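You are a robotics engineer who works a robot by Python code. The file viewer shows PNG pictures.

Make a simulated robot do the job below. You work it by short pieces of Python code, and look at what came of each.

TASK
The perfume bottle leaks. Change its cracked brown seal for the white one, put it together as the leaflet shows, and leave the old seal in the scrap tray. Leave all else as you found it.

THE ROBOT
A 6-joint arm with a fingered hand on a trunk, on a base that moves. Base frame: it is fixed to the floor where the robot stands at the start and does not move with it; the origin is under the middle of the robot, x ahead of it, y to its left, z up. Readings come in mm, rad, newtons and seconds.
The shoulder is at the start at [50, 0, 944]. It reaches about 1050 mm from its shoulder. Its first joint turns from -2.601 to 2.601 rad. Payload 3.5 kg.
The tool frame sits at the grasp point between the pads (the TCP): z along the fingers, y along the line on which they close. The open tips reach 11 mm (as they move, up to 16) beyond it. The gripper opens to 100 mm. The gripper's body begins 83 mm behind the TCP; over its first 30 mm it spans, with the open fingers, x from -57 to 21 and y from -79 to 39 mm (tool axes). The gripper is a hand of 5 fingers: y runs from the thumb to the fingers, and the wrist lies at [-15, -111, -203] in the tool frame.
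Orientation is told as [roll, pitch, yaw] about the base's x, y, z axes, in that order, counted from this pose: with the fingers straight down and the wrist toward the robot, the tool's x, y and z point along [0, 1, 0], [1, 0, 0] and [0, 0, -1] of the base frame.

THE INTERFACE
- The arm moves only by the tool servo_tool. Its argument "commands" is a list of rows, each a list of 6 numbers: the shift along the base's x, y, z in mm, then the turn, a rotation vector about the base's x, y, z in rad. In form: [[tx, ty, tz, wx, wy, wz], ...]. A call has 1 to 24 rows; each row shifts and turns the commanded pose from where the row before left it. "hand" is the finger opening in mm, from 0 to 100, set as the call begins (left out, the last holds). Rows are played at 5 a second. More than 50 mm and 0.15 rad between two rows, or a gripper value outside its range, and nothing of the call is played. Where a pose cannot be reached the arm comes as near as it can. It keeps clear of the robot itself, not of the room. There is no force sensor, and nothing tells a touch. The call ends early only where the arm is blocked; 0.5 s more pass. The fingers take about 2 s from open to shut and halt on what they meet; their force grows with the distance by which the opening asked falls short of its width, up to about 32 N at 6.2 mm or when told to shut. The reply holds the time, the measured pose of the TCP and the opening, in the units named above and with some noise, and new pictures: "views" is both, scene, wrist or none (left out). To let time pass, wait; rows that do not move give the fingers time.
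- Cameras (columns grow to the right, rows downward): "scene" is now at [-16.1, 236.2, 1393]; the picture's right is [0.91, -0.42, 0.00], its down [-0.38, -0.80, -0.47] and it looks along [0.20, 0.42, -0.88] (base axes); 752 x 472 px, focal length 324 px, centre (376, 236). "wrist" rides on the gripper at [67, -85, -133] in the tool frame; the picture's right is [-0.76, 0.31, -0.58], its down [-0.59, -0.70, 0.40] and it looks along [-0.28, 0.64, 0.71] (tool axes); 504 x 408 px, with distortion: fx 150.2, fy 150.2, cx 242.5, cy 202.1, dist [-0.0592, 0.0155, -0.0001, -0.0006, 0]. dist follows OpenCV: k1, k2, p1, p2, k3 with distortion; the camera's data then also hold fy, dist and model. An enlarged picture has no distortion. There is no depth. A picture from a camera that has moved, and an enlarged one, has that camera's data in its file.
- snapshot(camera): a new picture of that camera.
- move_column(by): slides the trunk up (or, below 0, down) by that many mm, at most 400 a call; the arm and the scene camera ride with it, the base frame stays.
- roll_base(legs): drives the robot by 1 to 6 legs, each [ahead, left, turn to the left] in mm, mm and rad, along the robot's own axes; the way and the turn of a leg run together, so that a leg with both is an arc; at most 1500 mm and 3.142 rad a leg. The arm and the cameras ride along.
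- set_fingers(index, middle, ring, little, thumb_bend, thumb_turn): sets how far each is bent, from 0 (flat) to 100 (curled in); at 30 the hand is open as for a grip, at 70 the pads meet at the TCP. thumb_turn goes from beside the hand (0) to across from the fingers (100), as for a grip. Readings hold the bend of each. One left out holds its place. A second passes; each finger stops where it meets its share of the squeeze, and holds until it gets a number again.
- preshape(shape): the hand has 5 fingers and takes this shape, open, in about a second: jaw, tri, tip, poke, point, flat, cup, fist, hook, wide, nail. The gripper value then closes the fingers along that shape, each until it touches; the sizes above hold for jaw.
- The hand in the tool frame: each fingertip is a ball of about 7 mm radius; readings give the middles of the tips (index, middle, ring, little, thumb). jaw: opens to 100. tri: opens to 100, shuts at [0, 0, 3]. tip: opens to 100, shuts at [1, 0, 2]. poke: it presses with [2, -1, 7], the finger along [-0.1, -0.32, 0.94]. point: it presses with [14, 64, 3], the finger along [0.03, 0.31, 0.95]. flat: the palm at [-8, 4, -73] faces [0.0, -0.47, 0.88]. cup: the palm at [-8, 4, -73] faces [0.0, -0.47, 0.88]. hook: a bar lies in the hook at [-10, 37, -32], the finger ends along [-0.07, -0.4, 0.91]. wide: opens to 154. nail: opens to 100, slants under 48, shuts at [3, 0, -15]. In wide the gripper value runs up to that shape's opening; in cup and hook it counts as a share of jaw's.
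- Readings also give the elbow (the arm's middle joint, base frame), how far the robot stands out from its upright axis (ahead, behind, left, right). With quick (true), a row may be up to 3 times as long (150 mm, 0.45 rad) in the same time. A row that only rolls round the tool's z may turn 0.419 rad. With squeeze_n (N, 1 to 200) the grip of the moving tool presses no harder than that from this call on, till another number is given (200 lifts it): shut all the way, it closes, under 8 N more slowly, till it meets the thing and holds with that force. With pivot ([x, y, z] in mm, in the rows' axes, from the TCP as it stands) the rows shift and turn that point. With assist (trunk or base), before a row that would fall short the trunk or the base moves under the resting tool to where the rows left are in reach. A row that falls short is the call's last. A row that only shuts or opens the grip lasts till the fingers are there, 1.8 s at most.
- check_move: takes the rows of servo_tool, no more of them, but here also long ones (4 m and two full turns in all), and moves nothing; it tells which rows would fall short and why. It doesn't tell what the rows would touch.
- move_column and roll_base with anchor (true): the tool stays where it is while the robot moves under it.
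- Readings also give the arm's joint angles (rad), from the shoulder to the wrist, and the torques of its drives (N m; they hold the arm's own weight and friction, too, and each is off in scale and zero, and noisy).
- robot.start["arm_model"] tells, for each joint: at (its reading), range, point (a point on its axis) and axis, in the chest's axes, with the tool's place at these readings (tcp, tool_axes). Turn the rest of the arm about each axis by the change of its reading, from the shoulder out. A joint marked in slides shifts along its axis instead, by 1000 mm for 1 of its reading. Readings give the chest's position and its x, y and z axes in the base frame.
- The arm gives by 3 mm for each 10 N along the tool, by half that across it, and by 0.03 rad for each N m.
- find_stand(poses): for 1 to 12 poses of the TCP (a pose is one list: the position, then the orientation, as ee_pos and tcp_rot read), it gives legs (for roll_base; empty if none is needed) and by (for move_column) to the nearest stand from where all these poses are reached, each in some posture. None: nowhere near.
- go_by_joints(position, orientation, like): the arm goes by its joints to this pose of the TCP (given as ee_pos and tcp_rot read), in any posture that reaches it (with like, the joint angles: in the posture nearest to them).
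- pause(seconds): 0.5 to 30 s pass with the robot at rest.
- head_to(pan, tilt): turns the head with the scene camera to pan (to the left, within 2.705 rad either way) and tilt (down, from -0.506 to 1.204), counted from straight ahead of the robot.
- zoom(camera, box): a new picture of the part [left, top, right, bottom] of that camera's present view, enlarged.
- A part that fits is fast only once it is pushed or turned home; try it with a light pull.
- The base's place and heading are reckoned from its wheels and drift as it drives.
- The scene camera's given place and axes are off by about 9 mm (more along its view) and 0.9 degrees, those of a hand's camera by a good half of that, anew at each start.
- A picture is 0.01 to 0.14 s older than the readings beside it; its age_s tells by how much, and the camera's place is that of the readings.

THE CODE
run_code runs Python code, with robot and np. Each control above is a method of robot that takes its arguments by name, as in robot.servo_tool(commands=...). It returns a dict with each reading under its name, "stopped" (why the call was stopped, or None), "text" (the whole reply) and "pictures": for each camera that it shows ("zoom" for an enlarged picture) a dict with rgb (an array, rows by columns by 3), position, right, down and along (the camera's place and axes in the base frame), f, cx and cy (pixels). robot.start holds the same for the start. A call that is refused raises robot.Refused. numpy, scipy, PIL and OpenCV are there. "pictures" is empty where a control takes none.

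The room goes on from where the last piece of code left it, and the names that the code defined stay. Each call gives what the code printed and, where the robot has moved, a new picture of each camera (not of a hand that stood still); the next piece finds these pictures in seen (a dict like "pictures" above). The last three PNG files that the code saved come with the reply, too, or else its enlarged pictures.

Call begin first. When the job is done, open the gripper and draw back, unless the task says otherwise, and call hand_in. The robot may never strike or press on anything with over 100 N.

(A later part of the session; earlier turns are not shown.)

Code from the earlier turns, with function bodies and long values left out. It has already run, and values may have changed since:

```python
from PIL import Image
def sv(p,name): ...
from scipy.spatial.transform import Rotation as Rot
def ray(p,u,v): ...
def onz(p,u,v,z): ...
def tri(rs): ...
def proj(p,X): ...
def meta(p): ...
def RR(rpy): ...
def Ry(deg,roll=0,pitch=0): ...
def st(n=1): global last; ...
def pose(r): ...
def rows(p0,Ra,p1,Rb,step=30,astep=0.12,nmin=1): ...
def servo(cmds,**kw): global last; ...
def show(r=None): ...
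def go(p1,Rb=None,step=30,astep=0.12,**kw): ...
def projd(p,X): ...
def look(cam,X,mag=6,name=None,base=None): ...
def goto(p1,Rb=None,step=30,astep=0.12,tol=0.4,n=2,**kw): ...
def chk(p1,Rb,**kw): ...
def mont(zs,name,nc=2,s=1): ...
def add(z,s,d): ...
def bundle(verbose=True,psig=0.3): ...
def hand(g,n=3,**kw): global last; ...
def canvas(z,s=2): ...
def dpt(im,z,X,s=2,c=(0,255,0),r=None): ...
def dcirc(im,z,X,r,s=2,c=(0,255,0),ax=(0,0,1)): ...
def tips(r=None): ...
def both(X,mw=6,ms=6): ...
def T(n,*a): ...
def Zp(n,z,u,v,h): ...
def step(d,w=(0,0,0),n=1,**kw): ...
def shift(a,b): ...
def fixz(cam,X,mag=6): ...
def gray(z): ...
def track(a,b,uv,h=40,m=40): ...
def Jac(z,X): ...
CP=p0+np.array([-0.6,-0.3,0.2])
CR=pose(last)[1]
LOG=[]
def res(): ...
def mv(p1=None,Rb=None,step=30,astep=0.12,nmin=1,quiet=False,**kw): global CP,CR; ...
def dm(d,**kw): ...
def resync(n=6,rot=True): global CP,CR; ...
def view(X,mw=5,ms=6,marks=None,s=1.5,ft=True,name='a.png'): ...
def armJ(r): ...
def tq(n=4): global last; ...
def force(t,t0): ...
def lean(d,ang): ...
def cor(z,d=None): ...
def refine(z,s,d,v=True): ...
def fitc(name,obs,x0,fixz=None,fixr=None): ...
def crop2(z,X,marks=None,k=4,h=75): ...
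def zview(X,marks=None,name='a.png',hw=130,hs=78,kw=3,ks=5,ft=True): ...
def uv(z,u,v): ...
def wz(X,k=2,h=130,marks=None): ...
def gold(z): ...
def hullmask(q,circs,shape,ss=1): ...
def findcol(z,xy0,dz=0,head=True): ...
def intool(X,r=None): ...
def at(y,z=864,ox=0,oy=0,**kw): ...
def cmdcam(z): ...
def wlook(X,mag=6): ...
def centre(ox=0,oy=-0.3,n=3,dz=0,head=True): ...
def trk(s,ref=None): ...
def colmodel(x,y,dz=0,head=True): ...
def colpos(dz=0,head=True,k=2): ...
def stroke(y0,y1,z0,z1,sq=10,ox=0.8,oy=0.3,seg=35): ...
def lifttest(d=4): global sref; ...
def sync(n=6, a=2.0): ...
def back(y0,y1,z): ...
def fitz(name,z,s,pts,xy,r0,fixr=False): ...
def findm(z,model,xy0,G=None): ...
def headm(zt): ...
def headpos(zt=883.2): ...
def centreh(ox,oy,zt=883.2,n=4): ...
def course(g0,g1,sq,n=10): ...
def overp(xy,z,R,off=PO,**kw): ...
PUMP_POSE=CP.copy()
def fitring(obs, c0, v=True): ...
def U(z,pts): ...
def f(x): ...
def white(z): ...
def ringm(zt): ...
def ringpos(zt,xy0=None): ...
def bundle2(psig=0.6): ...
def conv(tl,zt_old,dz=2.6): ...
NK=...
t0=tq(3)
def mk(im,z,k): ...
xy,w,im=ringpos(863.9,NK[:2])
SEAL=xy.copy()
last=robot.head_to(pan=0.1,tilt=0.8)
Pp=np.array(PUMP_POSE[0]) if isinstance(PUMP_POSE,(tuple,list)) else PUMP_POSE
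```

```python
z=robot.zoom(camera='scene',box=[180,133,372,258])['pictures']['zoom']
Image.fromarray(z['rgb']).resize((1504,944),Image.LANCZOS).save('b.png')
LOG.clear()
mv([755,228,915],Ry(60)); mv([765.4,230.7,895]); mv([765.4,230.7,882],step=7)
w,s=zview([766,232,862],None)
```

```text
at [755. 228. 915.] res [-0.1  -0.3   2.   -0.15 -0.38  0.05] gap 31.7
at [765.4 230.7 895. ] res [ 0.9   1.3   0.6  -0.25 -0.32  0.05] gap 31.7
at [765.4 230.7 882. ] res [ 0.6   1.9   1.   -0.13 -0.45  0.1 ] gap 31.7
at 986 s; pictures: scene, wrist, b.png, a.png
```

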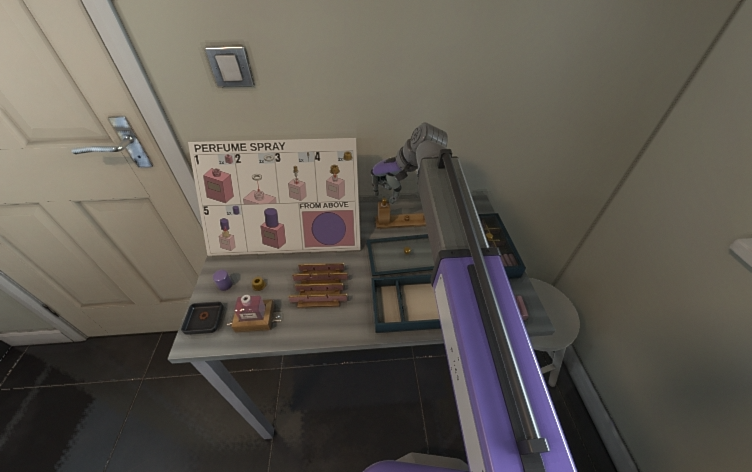

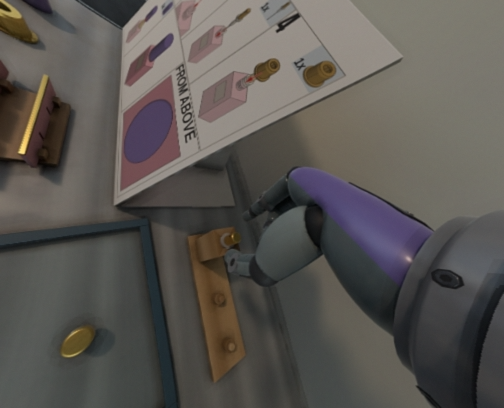

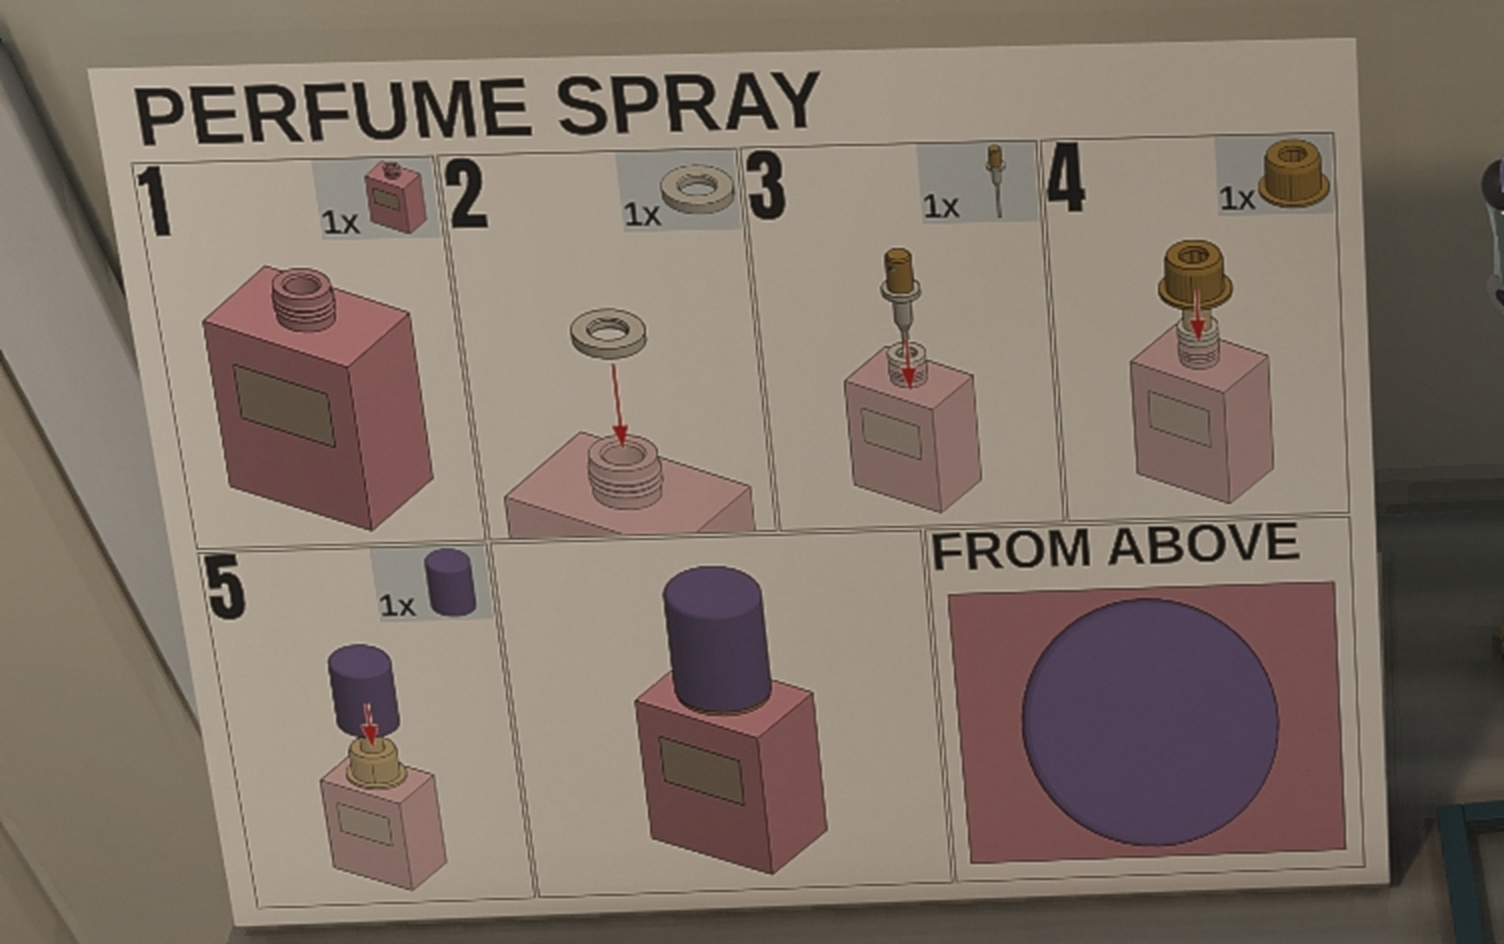

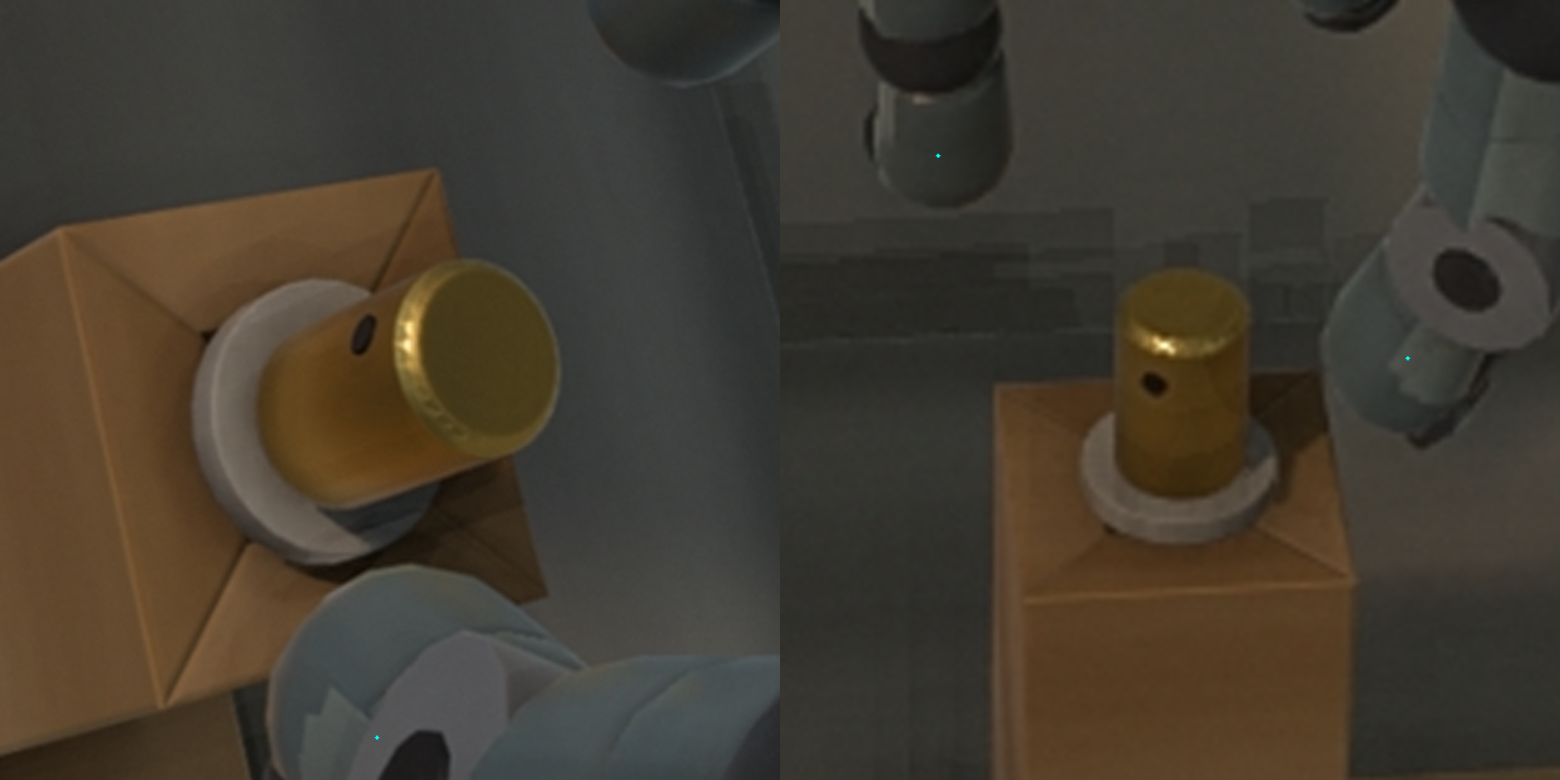

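```python
mv([765.4,230.7,870],step=5); mv([765.4,230.7,861.8],step=4)
hand(32,3)
im=centreh(0.4,1.3,zt=869.7)
Image.fromarray(im).save('b.png')
w,s=zview([766,232,862],None)
print(last['fingertips'],CP)
```

```text
at [765.4 230.7 870. ] res [-0.9   0.9   0.7   0.01 -0.33  0.16] gap 31.7
at [765.4 230.7 861.8] res [-0.4   1.1  -0.4  -0.18 -0.43  0.1 ] gap 31.7
head [766.55 230.7 ] [-1.    0.57]
head [767.28 229.99] [-0.86  0.9 ]
head [767.29 231.36] [0.82 2.42]
head [767.45 232.45] [0.89 2.54]
[[-0.4, 23.4, 3.7], [-8.8, -10.9, -31.6], [-23.9, -17.1, -40.8], [-33.6, -15.7, -48.2], [-0.6, -24.0, 3.3]] [766.95 229.8  861.8 ]
at 992 s; pictures: scene, wrist, b.png, a.png
```

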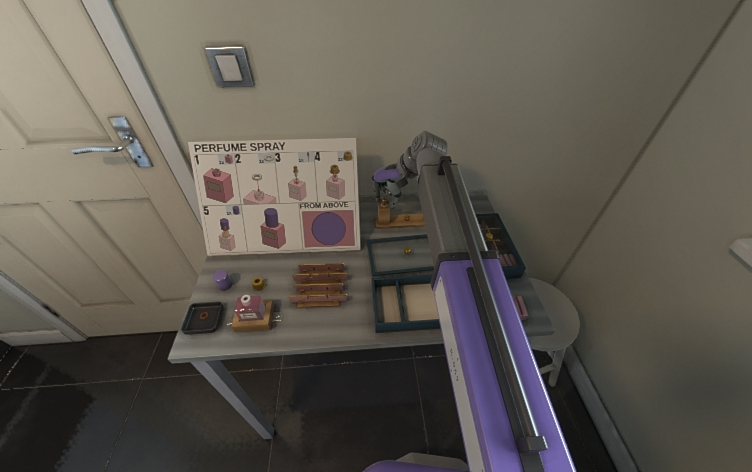

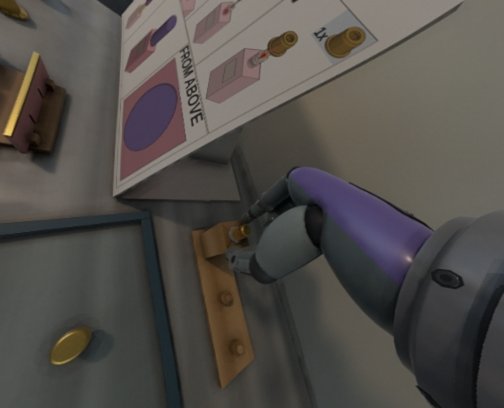

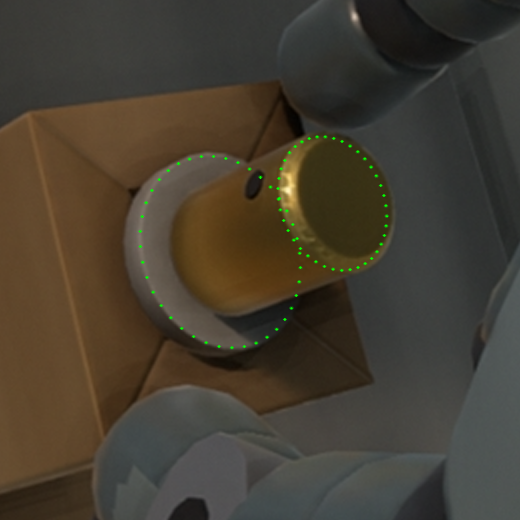

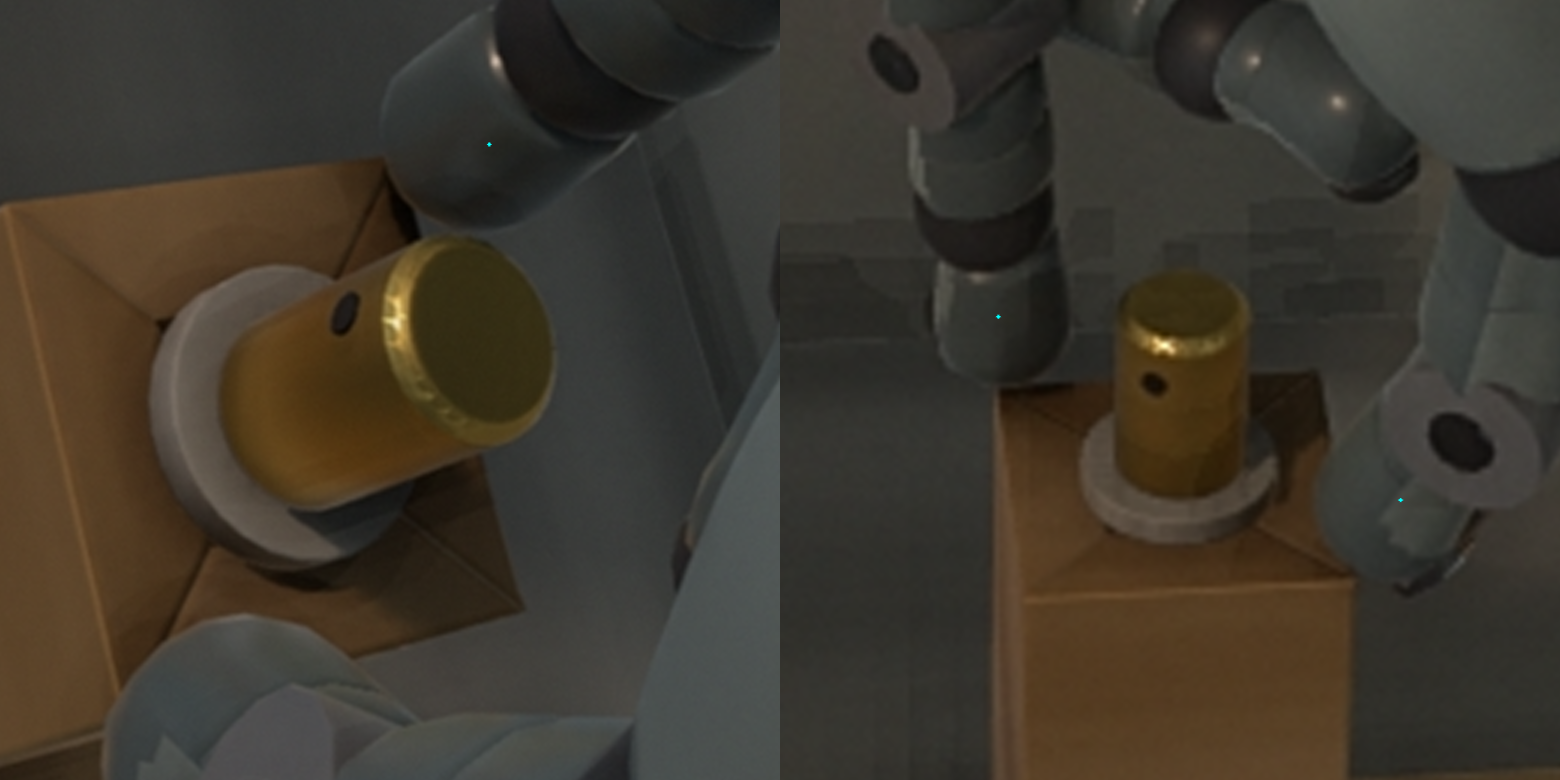

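```python
im=centreh(0.4,1.3,zt=869.7,n=5)
Image.fromarray(im).save('b.png')
print(CP)
```

```text
head [767.45 232.45] [0.89 2.54]
head [767.46 231.56] [0.05 0.78]
head [767.65 230.36] [-0.43  0.25]
head [767.8  229.45] [-0.36  0.38]
head [766.61 230.86] [1.99 1.74]
[767.46 228.36 861.8 ]
at 994 s; pictures: scene, wrist, b.png
```

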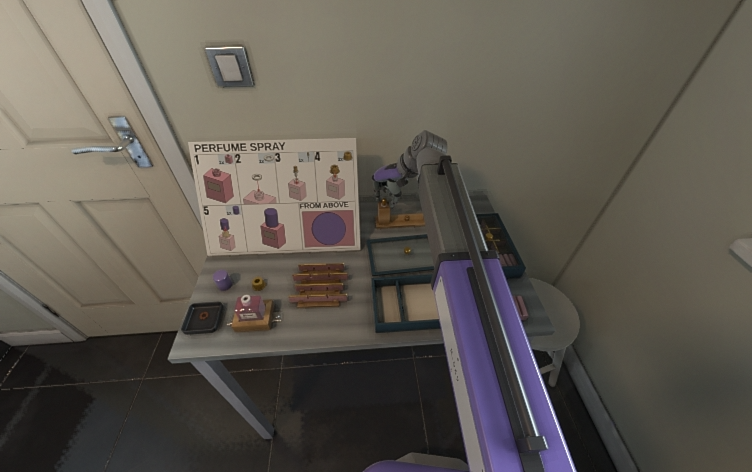

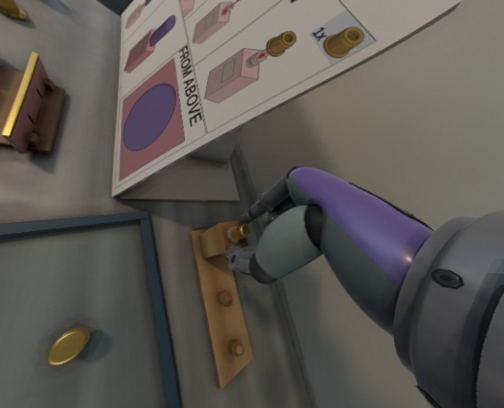

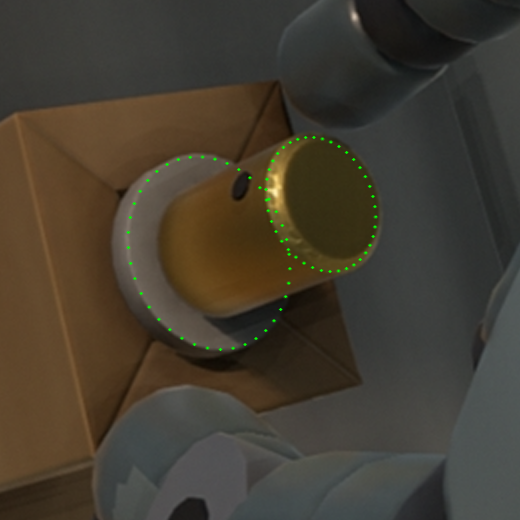

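```python
def centreh2(ox,oy,zt,n=5,tol=0.5,up=7):
    for i in range(n):
        xy,tl,im=headpos(zt); print('head',xy,tl,CP)
        e=tl-[ox,oy]
        if np.abs(e).max()<tol or i==n-1: break
        d=(CR[:,0]*e[0]+CR[:,1]*e[1])*0.7
        dm(d+[0,0,up],quiet=True); dm([0,0,-up],step=3.5,quiet=True)
    return im
mv([766.2,229.9,869]); mv([766.2,229.9,861.8],step=3.5)
im=centreh2(0.5,1.2,869.7)
Image.fromarray(im).save('b.png')
```

```text
at [766.2 229.9 869. ] res [ 0.    0.2   1.   -0.18 -0.43  0.1 ] gap 28.8
at [766.2 229.9 861.8] res [ 1.9   1.1  -0.4  -0.18 -0.43  0.1 ] gap 28.8
head [765.7  230.55] [0.76 0.31] [766.2 229.9 861.8]
head [765.88 230.1 ] [0.2  0.64] [765.73 229.45 861.8 ]
head [766.67 230.66] [0.  1.9] [765.72 229.01 861.8 ]
head [765.62 229.96] [0.91 0.28] [766.27 229.26 861.8 ]
head [765.85 230.7 ] [0.8  1.68] [765.7  228.85 861.8 ]
at 1001 s; pictures: scene, wrist, b.png
```

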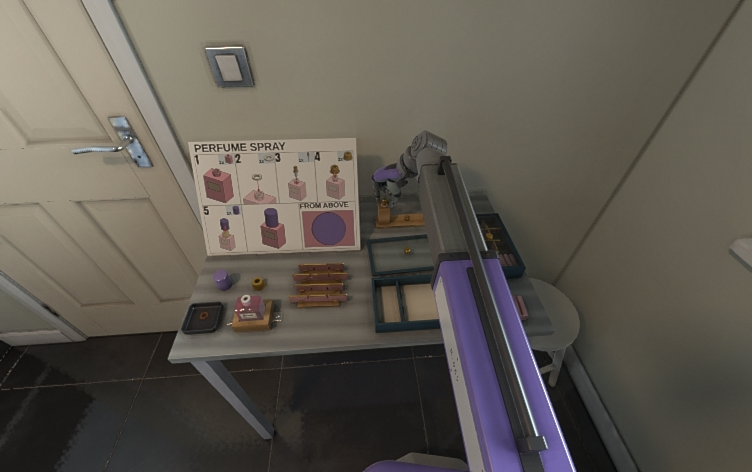

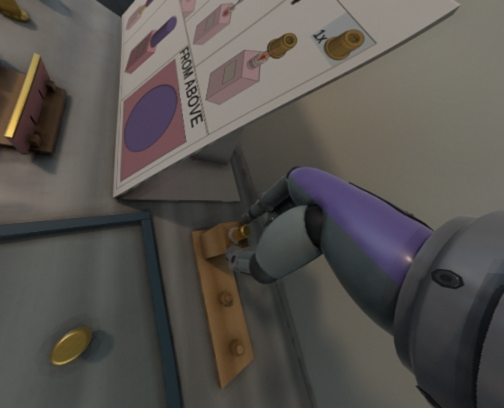

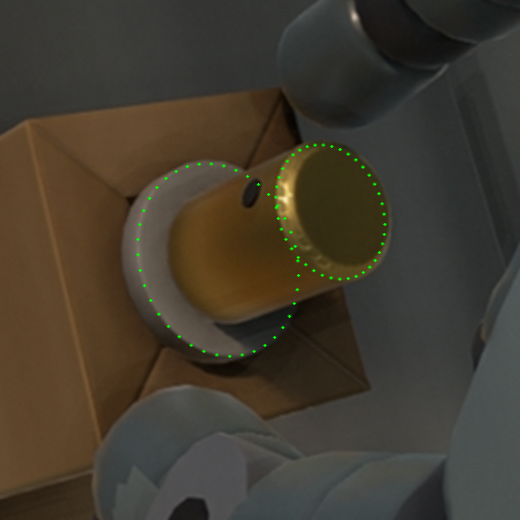

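```python
t0=tq(3)
hand(11,3,squeeze_n=10); hand(11,2)
print(last['finger_gap'],last['fingertips'][0],last['fingertips'][4],force(tq(3),t0))
xy,tl,im=headpos(869.7); print(xy,tl)
w,s=zview([766,232,862],None)
```

```text
8.2 [1.7, 11.1, 1.9] [0.8, -12.7, 3.3] [-0.02  0.12 -0.93 -0.01  0.01  0.01]
[765.35 231.55] [1.65 2.16]
at 1007 s; pictures: scene, wrist, a.png
```

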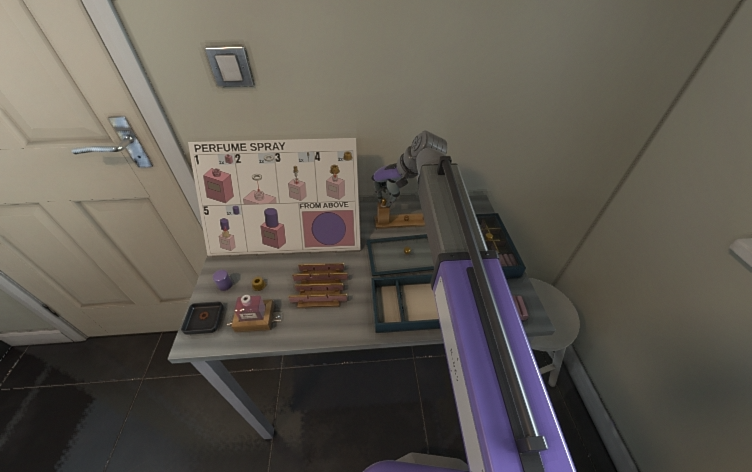

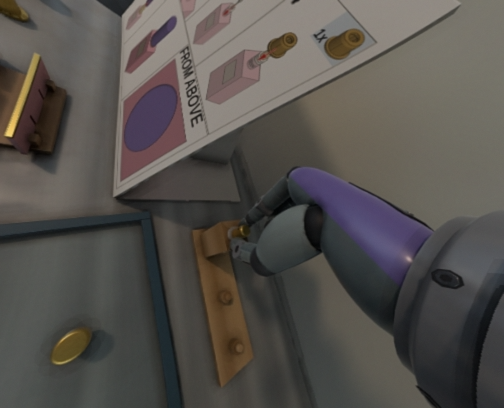

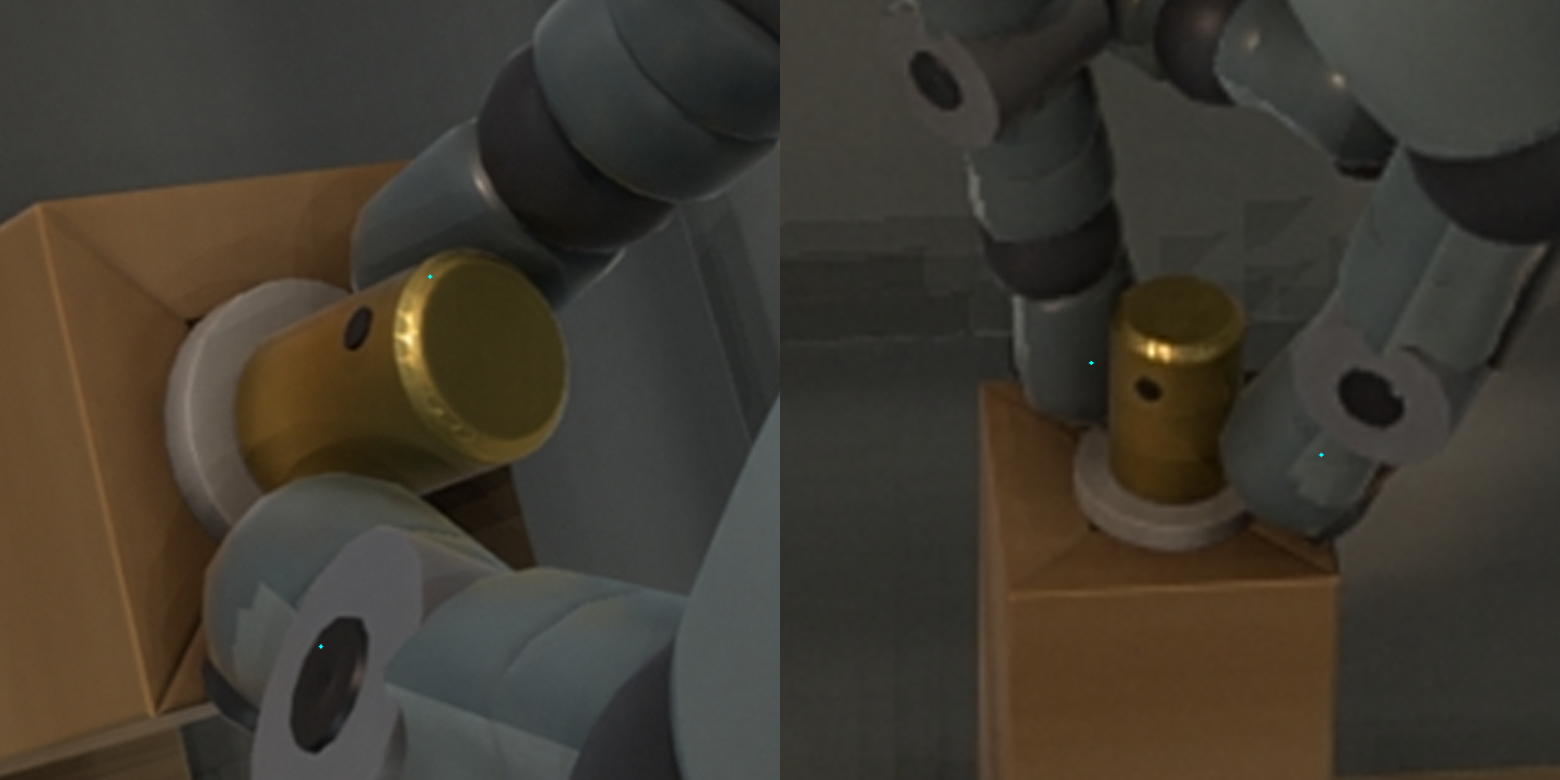

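```python
t0=tq(3)
dm([0,0,8],step=3); print(force(tq(2),t0))
dm([0,0,22],step=5); print(force(tq(2),t0))
w,s=zview([766,232,868],None,hw=160,hs=110,kw=2,ks=3)
```

```text
at [765.7  228.85 869.8 ] res [ 1.7   1.05  2.   -0.18 -0.43  0.1 ] gap 9.6
[ 0.59  0.34 -0.14  0.02 -0.   -0.03]
at [765.7  228.85 891.8 ] res [ 0.6   1.35  0.1  -0.18 -0.43  0.1 ] gap 9.6
[ 0.83  0.43 -0.22  0.03  0.04 -0.  ]
at 1012 s; pictures: scene, wrist, a.png
```

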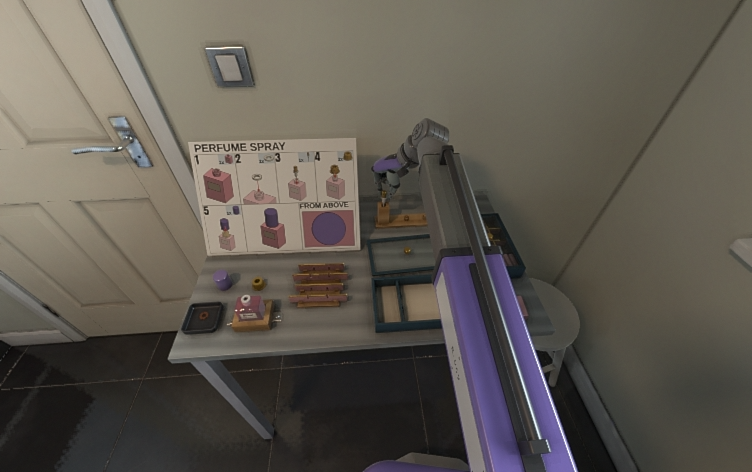

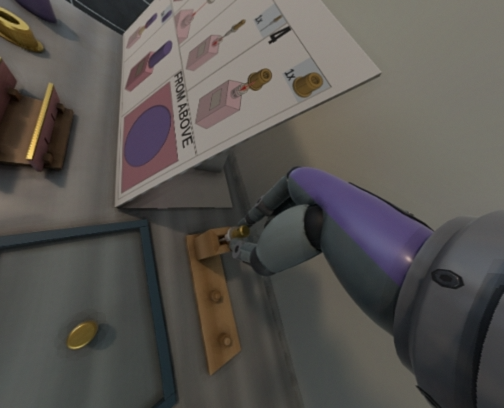

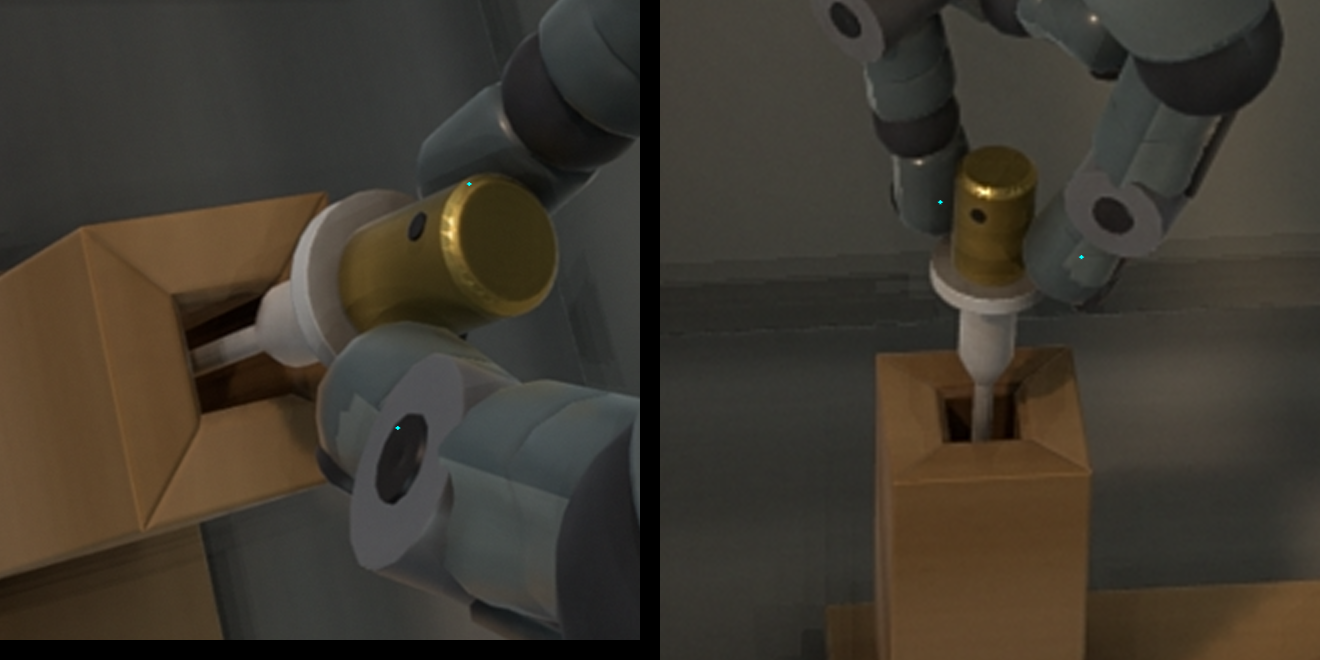

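```python
dm([0,0,70],step=10)
w,s=zview([766,232,915],None,hw=200,hs=130,kw=2,ks=3,name='b.png')
mv([735,222,965],step=20)
mv([580,270,970],Ry(75),step=25)
LOG.clear()
mv([450,430,970],Ry(95),step=25)
last=robot.head_to(pan=0.6,tilt=0.95)
overp(SEAL,962,Ry(101),off=(1.2,1.0),step=20)
w,s=view([*SEAL,905],4,4,ft=False)
```

```text
at [765.7  228.85 961.8 ] res [ 1.1   0.15 -0.1  -0.18 -0.43  0.1 ] gap 9.5
at [735. 222. 965.] res [ 0.6   2.9   0.   -0.12 -0.33 -0.07] gap 9.5
at [580. 270. 970.] res [-0.5   1.3   0.6  -0.03  0.13 -0.11] gap 9.5
at [450. 430. 970.] res [0.6  2.8  0.2  0.28 0.14 0.11] gap 9.5
at [403.03 496.28 962.  ] res [ 0.67  1.02 -1.1   0.18 -0.02  0.07] gap 9.5
at 1022 s; pictures: scene, wrist, b.png
```

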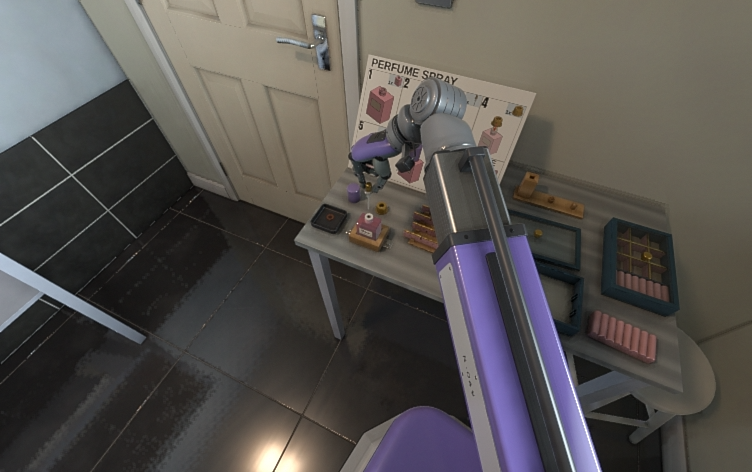

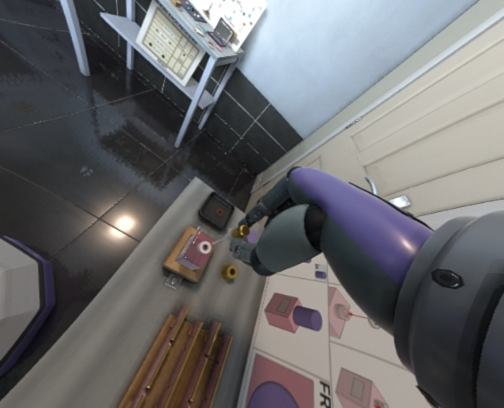

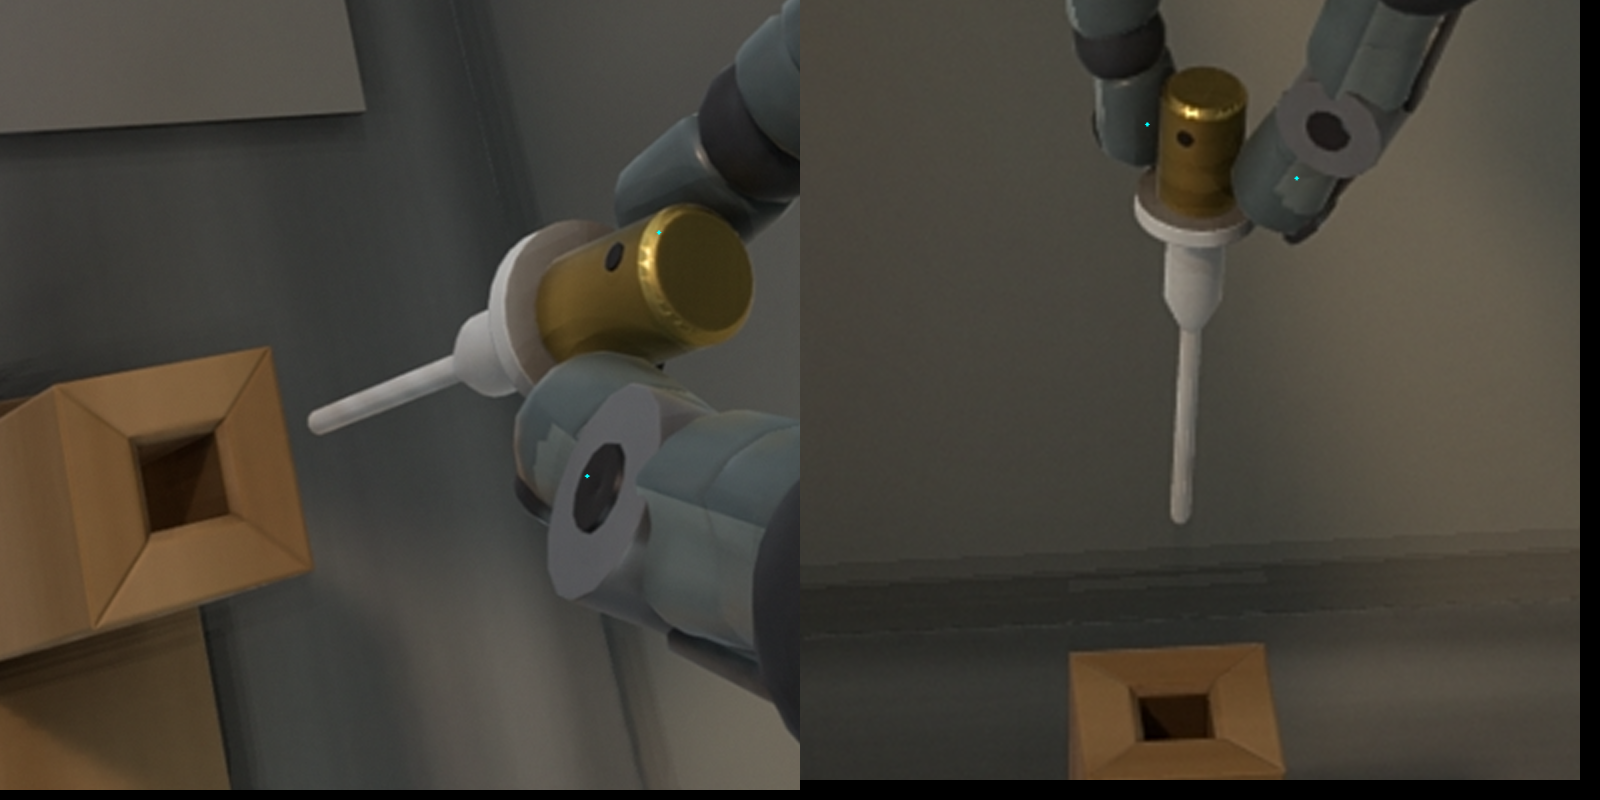

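```python
dm([0,0,-10],step=5)
def mk(im,z,k):
    dcirc(im,z,[*SEAL,863.9],9.6,k)
    for zz in np.arange(864,965,5): dpt(im,z,[*SEAL,zz],s=k,c=(255,0,0))
w,s=zview([*SEAL,905],mk,hw=200,hs=200,kw=2,ks=2,ft=False)
print(w['crop'],s['crop'])
```

```text
at [403.03 496.28 952.  ] res [ 0.57  1.42 -1.7   0.29 -0.    0.07] gap 9.5
((np.int64(101), np.int64(26)), 2, 0) ((np.int64(352), np.int64(58)), 2, 800)
at 1023 s; pictures: scene, wrist, a.png
```

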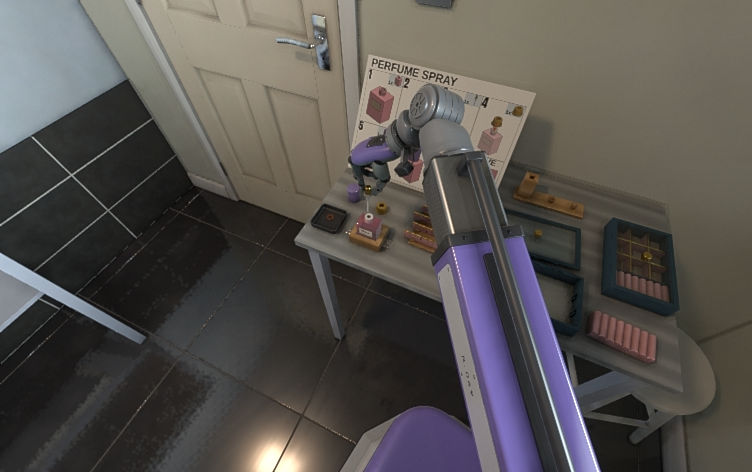

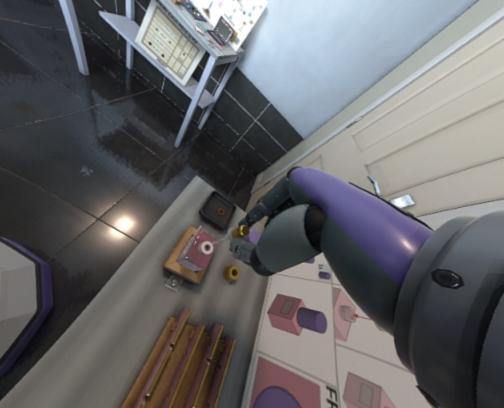

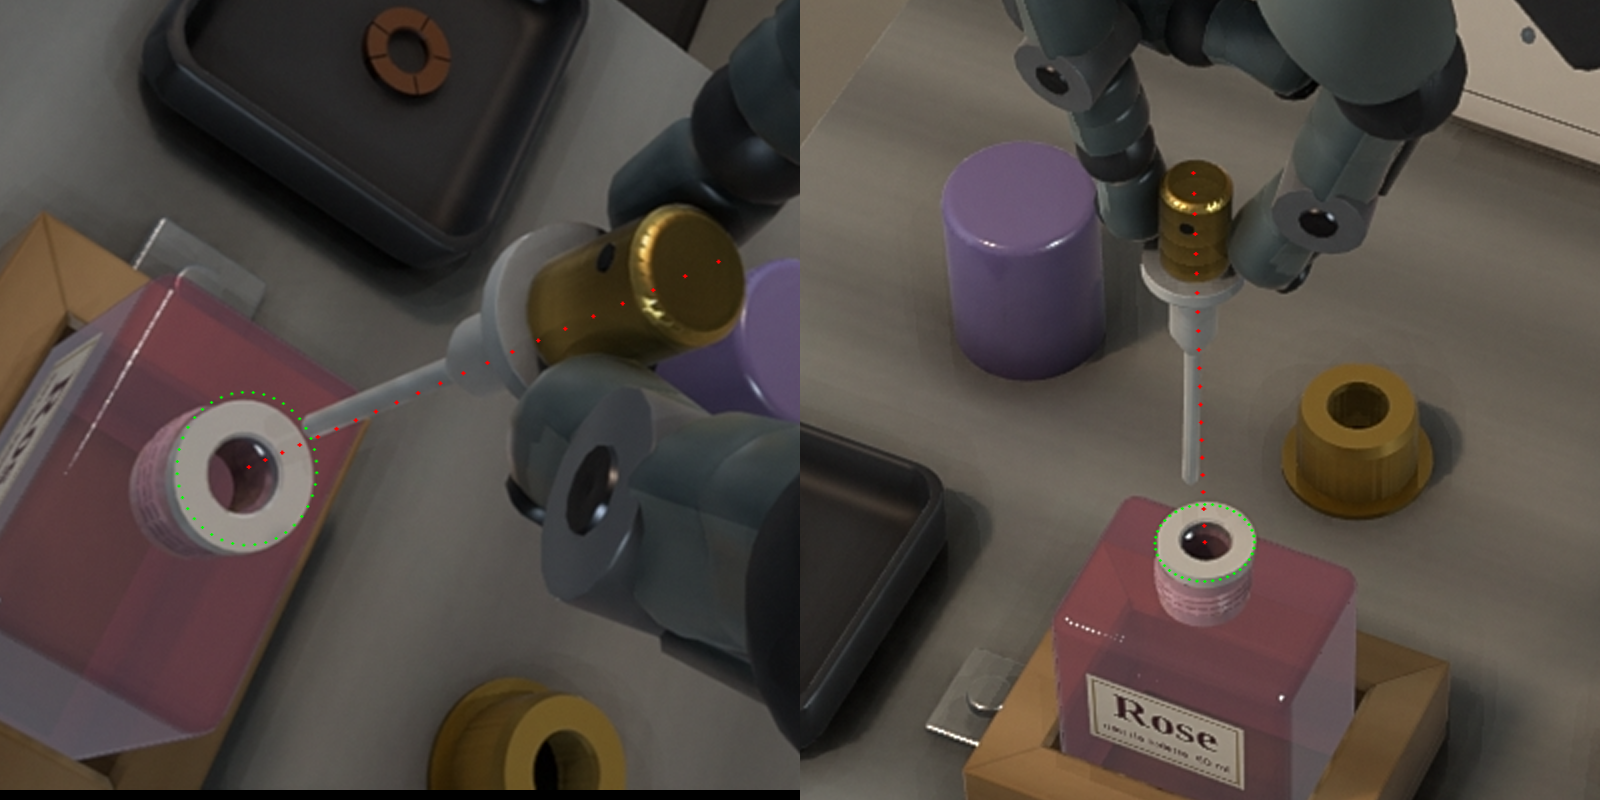

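```python
S3=T('seal',uv(w,245,475),uv(s,1206,541))
A=T('tip',uv(w,288,434),uv(s,1190,478))
B=T('top',uv(w,693,272),uv(s,1196,184))
print(B-A,np.linalg.norm(B-A))
for z,(u,v),h in ((w,(288,434),879),(s,(1190,478),879),(w,(693,272),959.7),(s,(1196,184),959.7)): Zp('',*uv(z,u,v),h)
w2,s2=zview([*SEAL,878],None,hw=70,hs=50,kw=5,ks=7,ft=False)
print(w2['crop'],s2['crop'])
```

```text
seal [401.75 496.28 864.42] [0.5 0.5]
tip [397.87 495.48 886.37] [1.7 1.7]
top [400.95 495.88 962.25] [0.3 0.3]
[ 3.08  0.39 75.88] 75.94777795600454
 [399.65 497.03 879.  ]
 [403.03 501.15 879.  ]
 [401.82 497.47 959.7 ]
 [403.18 497.71 959.7 ]
((np.int64(906), np.int64(706)), 5, 0) ((np.int64(2285), np.int64(1261)), 7, 700)
at 1023 s; pictures: a.png
```

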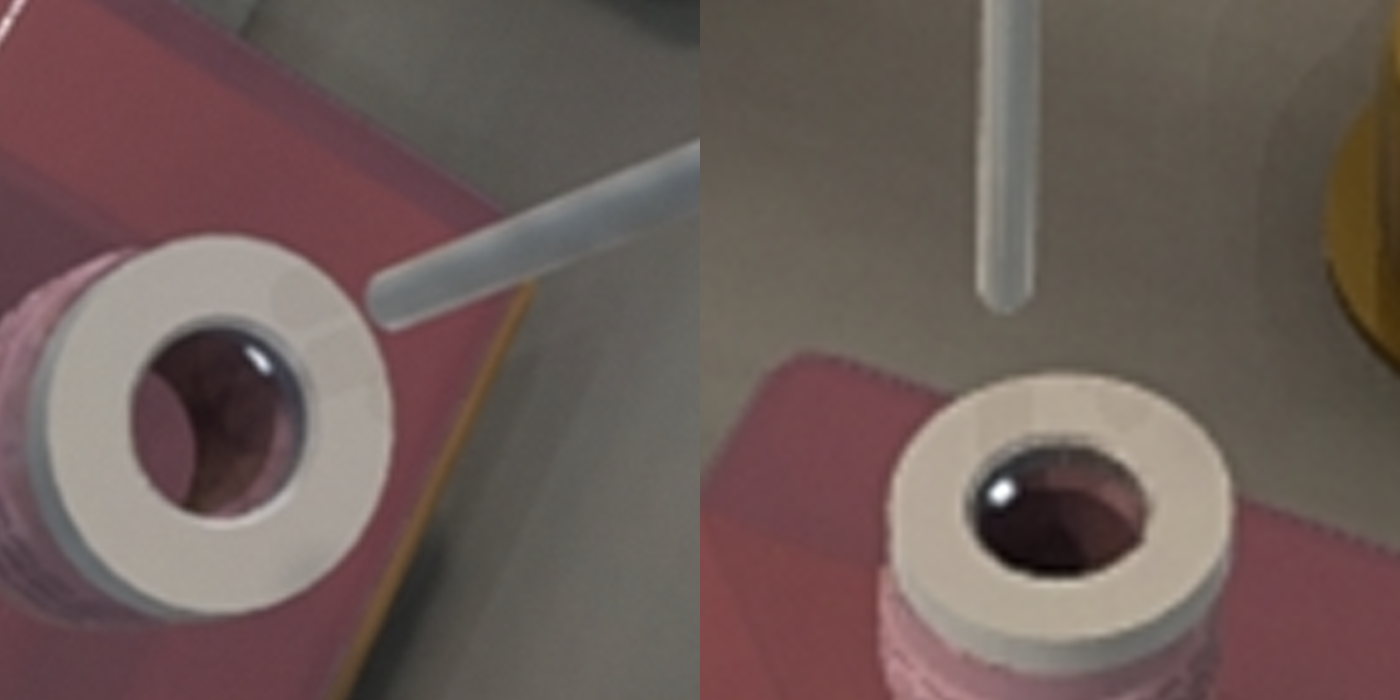

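```python
S3=T('seal',uv(w2,219,421),uv(s2,1061,506))
A=T('tip',uv(w2,392,301),uv(s2,1005,291))
print(A-S3, B-A,np.linalg.norm(B-A))
for h in (880,882,884,886):
    a=Zp('w',*uv(w2,392,301),h); b=Zp('s',*uv(s2,1005,291),h)
Zp('w',*uv(w2,219,421),863.9); Zp('s',*uv(s2,1061,506),863.9)
```

```text
seal [401.3  495.76 865.54] [0.6 0.6]
tip [400.86 498.96 882.06] [0.4 0.4]
[-0.43  3.2  16.52] [ 0.09 -3.08 80.19] 80.24552566009629
w [401.37 499.47 880.  ]
s [402.32 500.5  880.  ]
w [400.88 498.53 882.  ]
s [400.98 499.46 882.  ]
w [400.4  497.59 884.  ]
s [399.63 498.42 884.  ]
w [399.92 496.65 886.  ]
s [398.29 497.38 886.  ]
w [401.72 495.86 863.9 ]
s [402.4  497.18 863.9 ]
at 1023 s; pictures: none, as the robot has not moved
```

```python
Rp=Rot.from_rotvec([-0.033,-0.008,0]).as_matrix()@CR
mv(CP+[0,-0.6,-9],Rp,step=4)
w2,s2=zview([*SEAL,868],None,hw=70,hs=50,kw=5,ks=7,ft=False)
print(w2['crop'],s2['crop'])
```

```text
at [403.03 495.68 943.  ] res [ 1.57  0.02 -0.1   0.02 -0.14  0.02] gap 9.5
((np.int64(907), np.int64(705)), 5, 0) ((np.int64(2283), np.int64(1265)), 7, 700)
at 1024 s; pictures: scene, wrist, a.png
```

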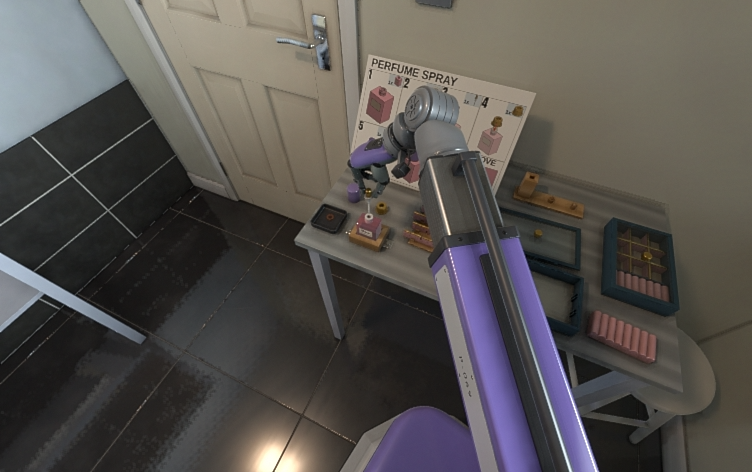

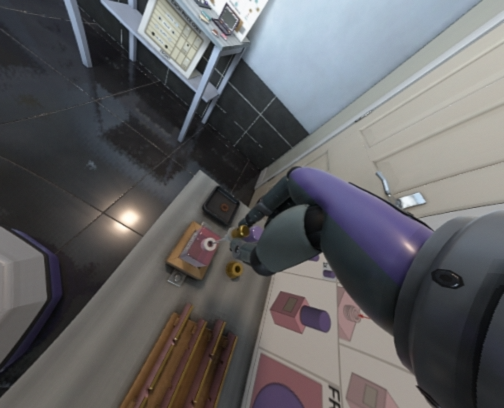

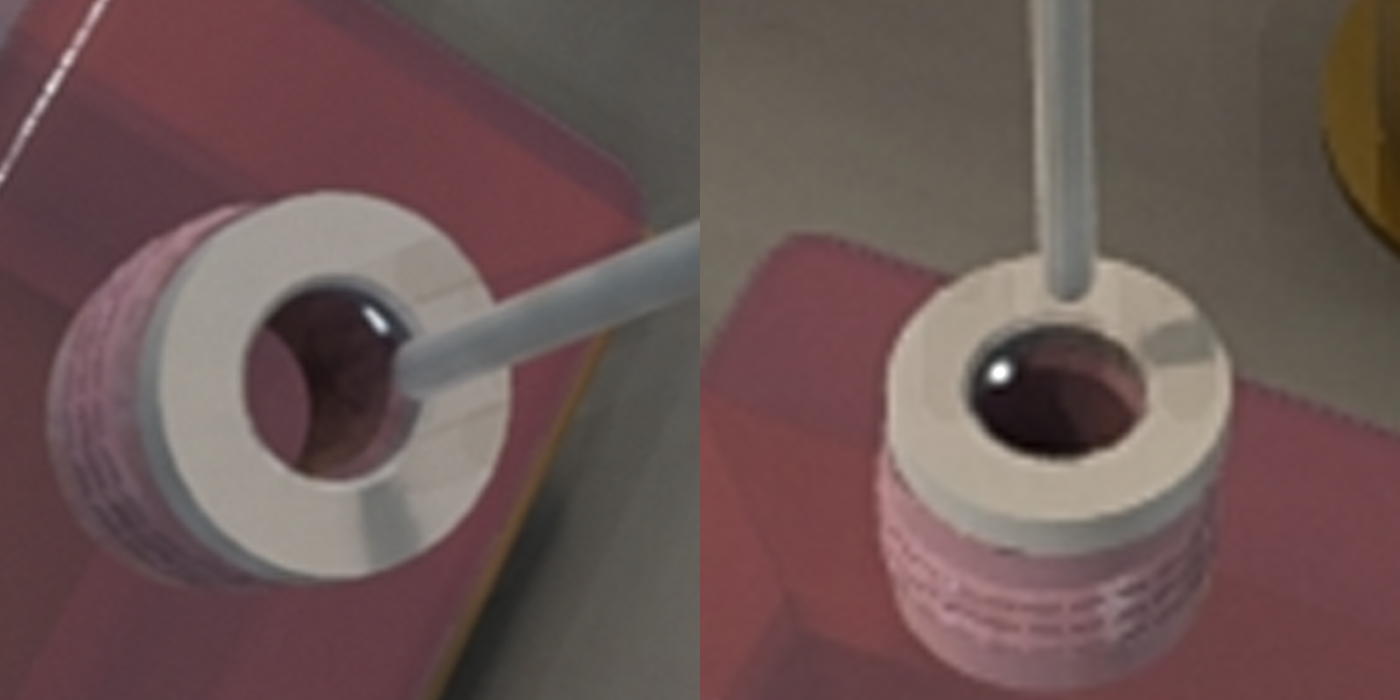

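```python
sw=Zp('w',*uv(w2,333,382),863.9); ss=Zp('s',*uv(s2,1059,386),863.9)
for h in (871,872,873,874):
    a=onz(cor(w2),*uv(w2,420,369)[1:],h); b=onz(cor(s2),*uv(s2,1068,280)[1:],h); print(h,a-sw,b-ss)
dm([-0.6,0.2,-7],step=3.5)
w2,s2=zview([*SEAL,868],None,hw=70,hs=50,kw=5,ks=7,ft=False)
```

```text
w [402.94 496.94 863.9 ]
s [402.56 497.2  863.9 ]
871 [1.43 0.6  7.1 ] [1.72 0.47 7.1 ]
872 [1.18 0.17 8.1 ] [ 1.05 -0.04  8.1 ]
873 [ 0.93 -0.26  9.1 ] [ 0.39 -0.54  9.1 ]
874 [ 0.69 -0.68 10.1 ] [-0.28 -1.05 10.1 ]
at [402.43 495.88 936.  ] res [ 1.47  2.22  0.3   0.13 -0.12  0.02] gap 9.5
at 1025 s; pictures: scene, wrist, a.png
```

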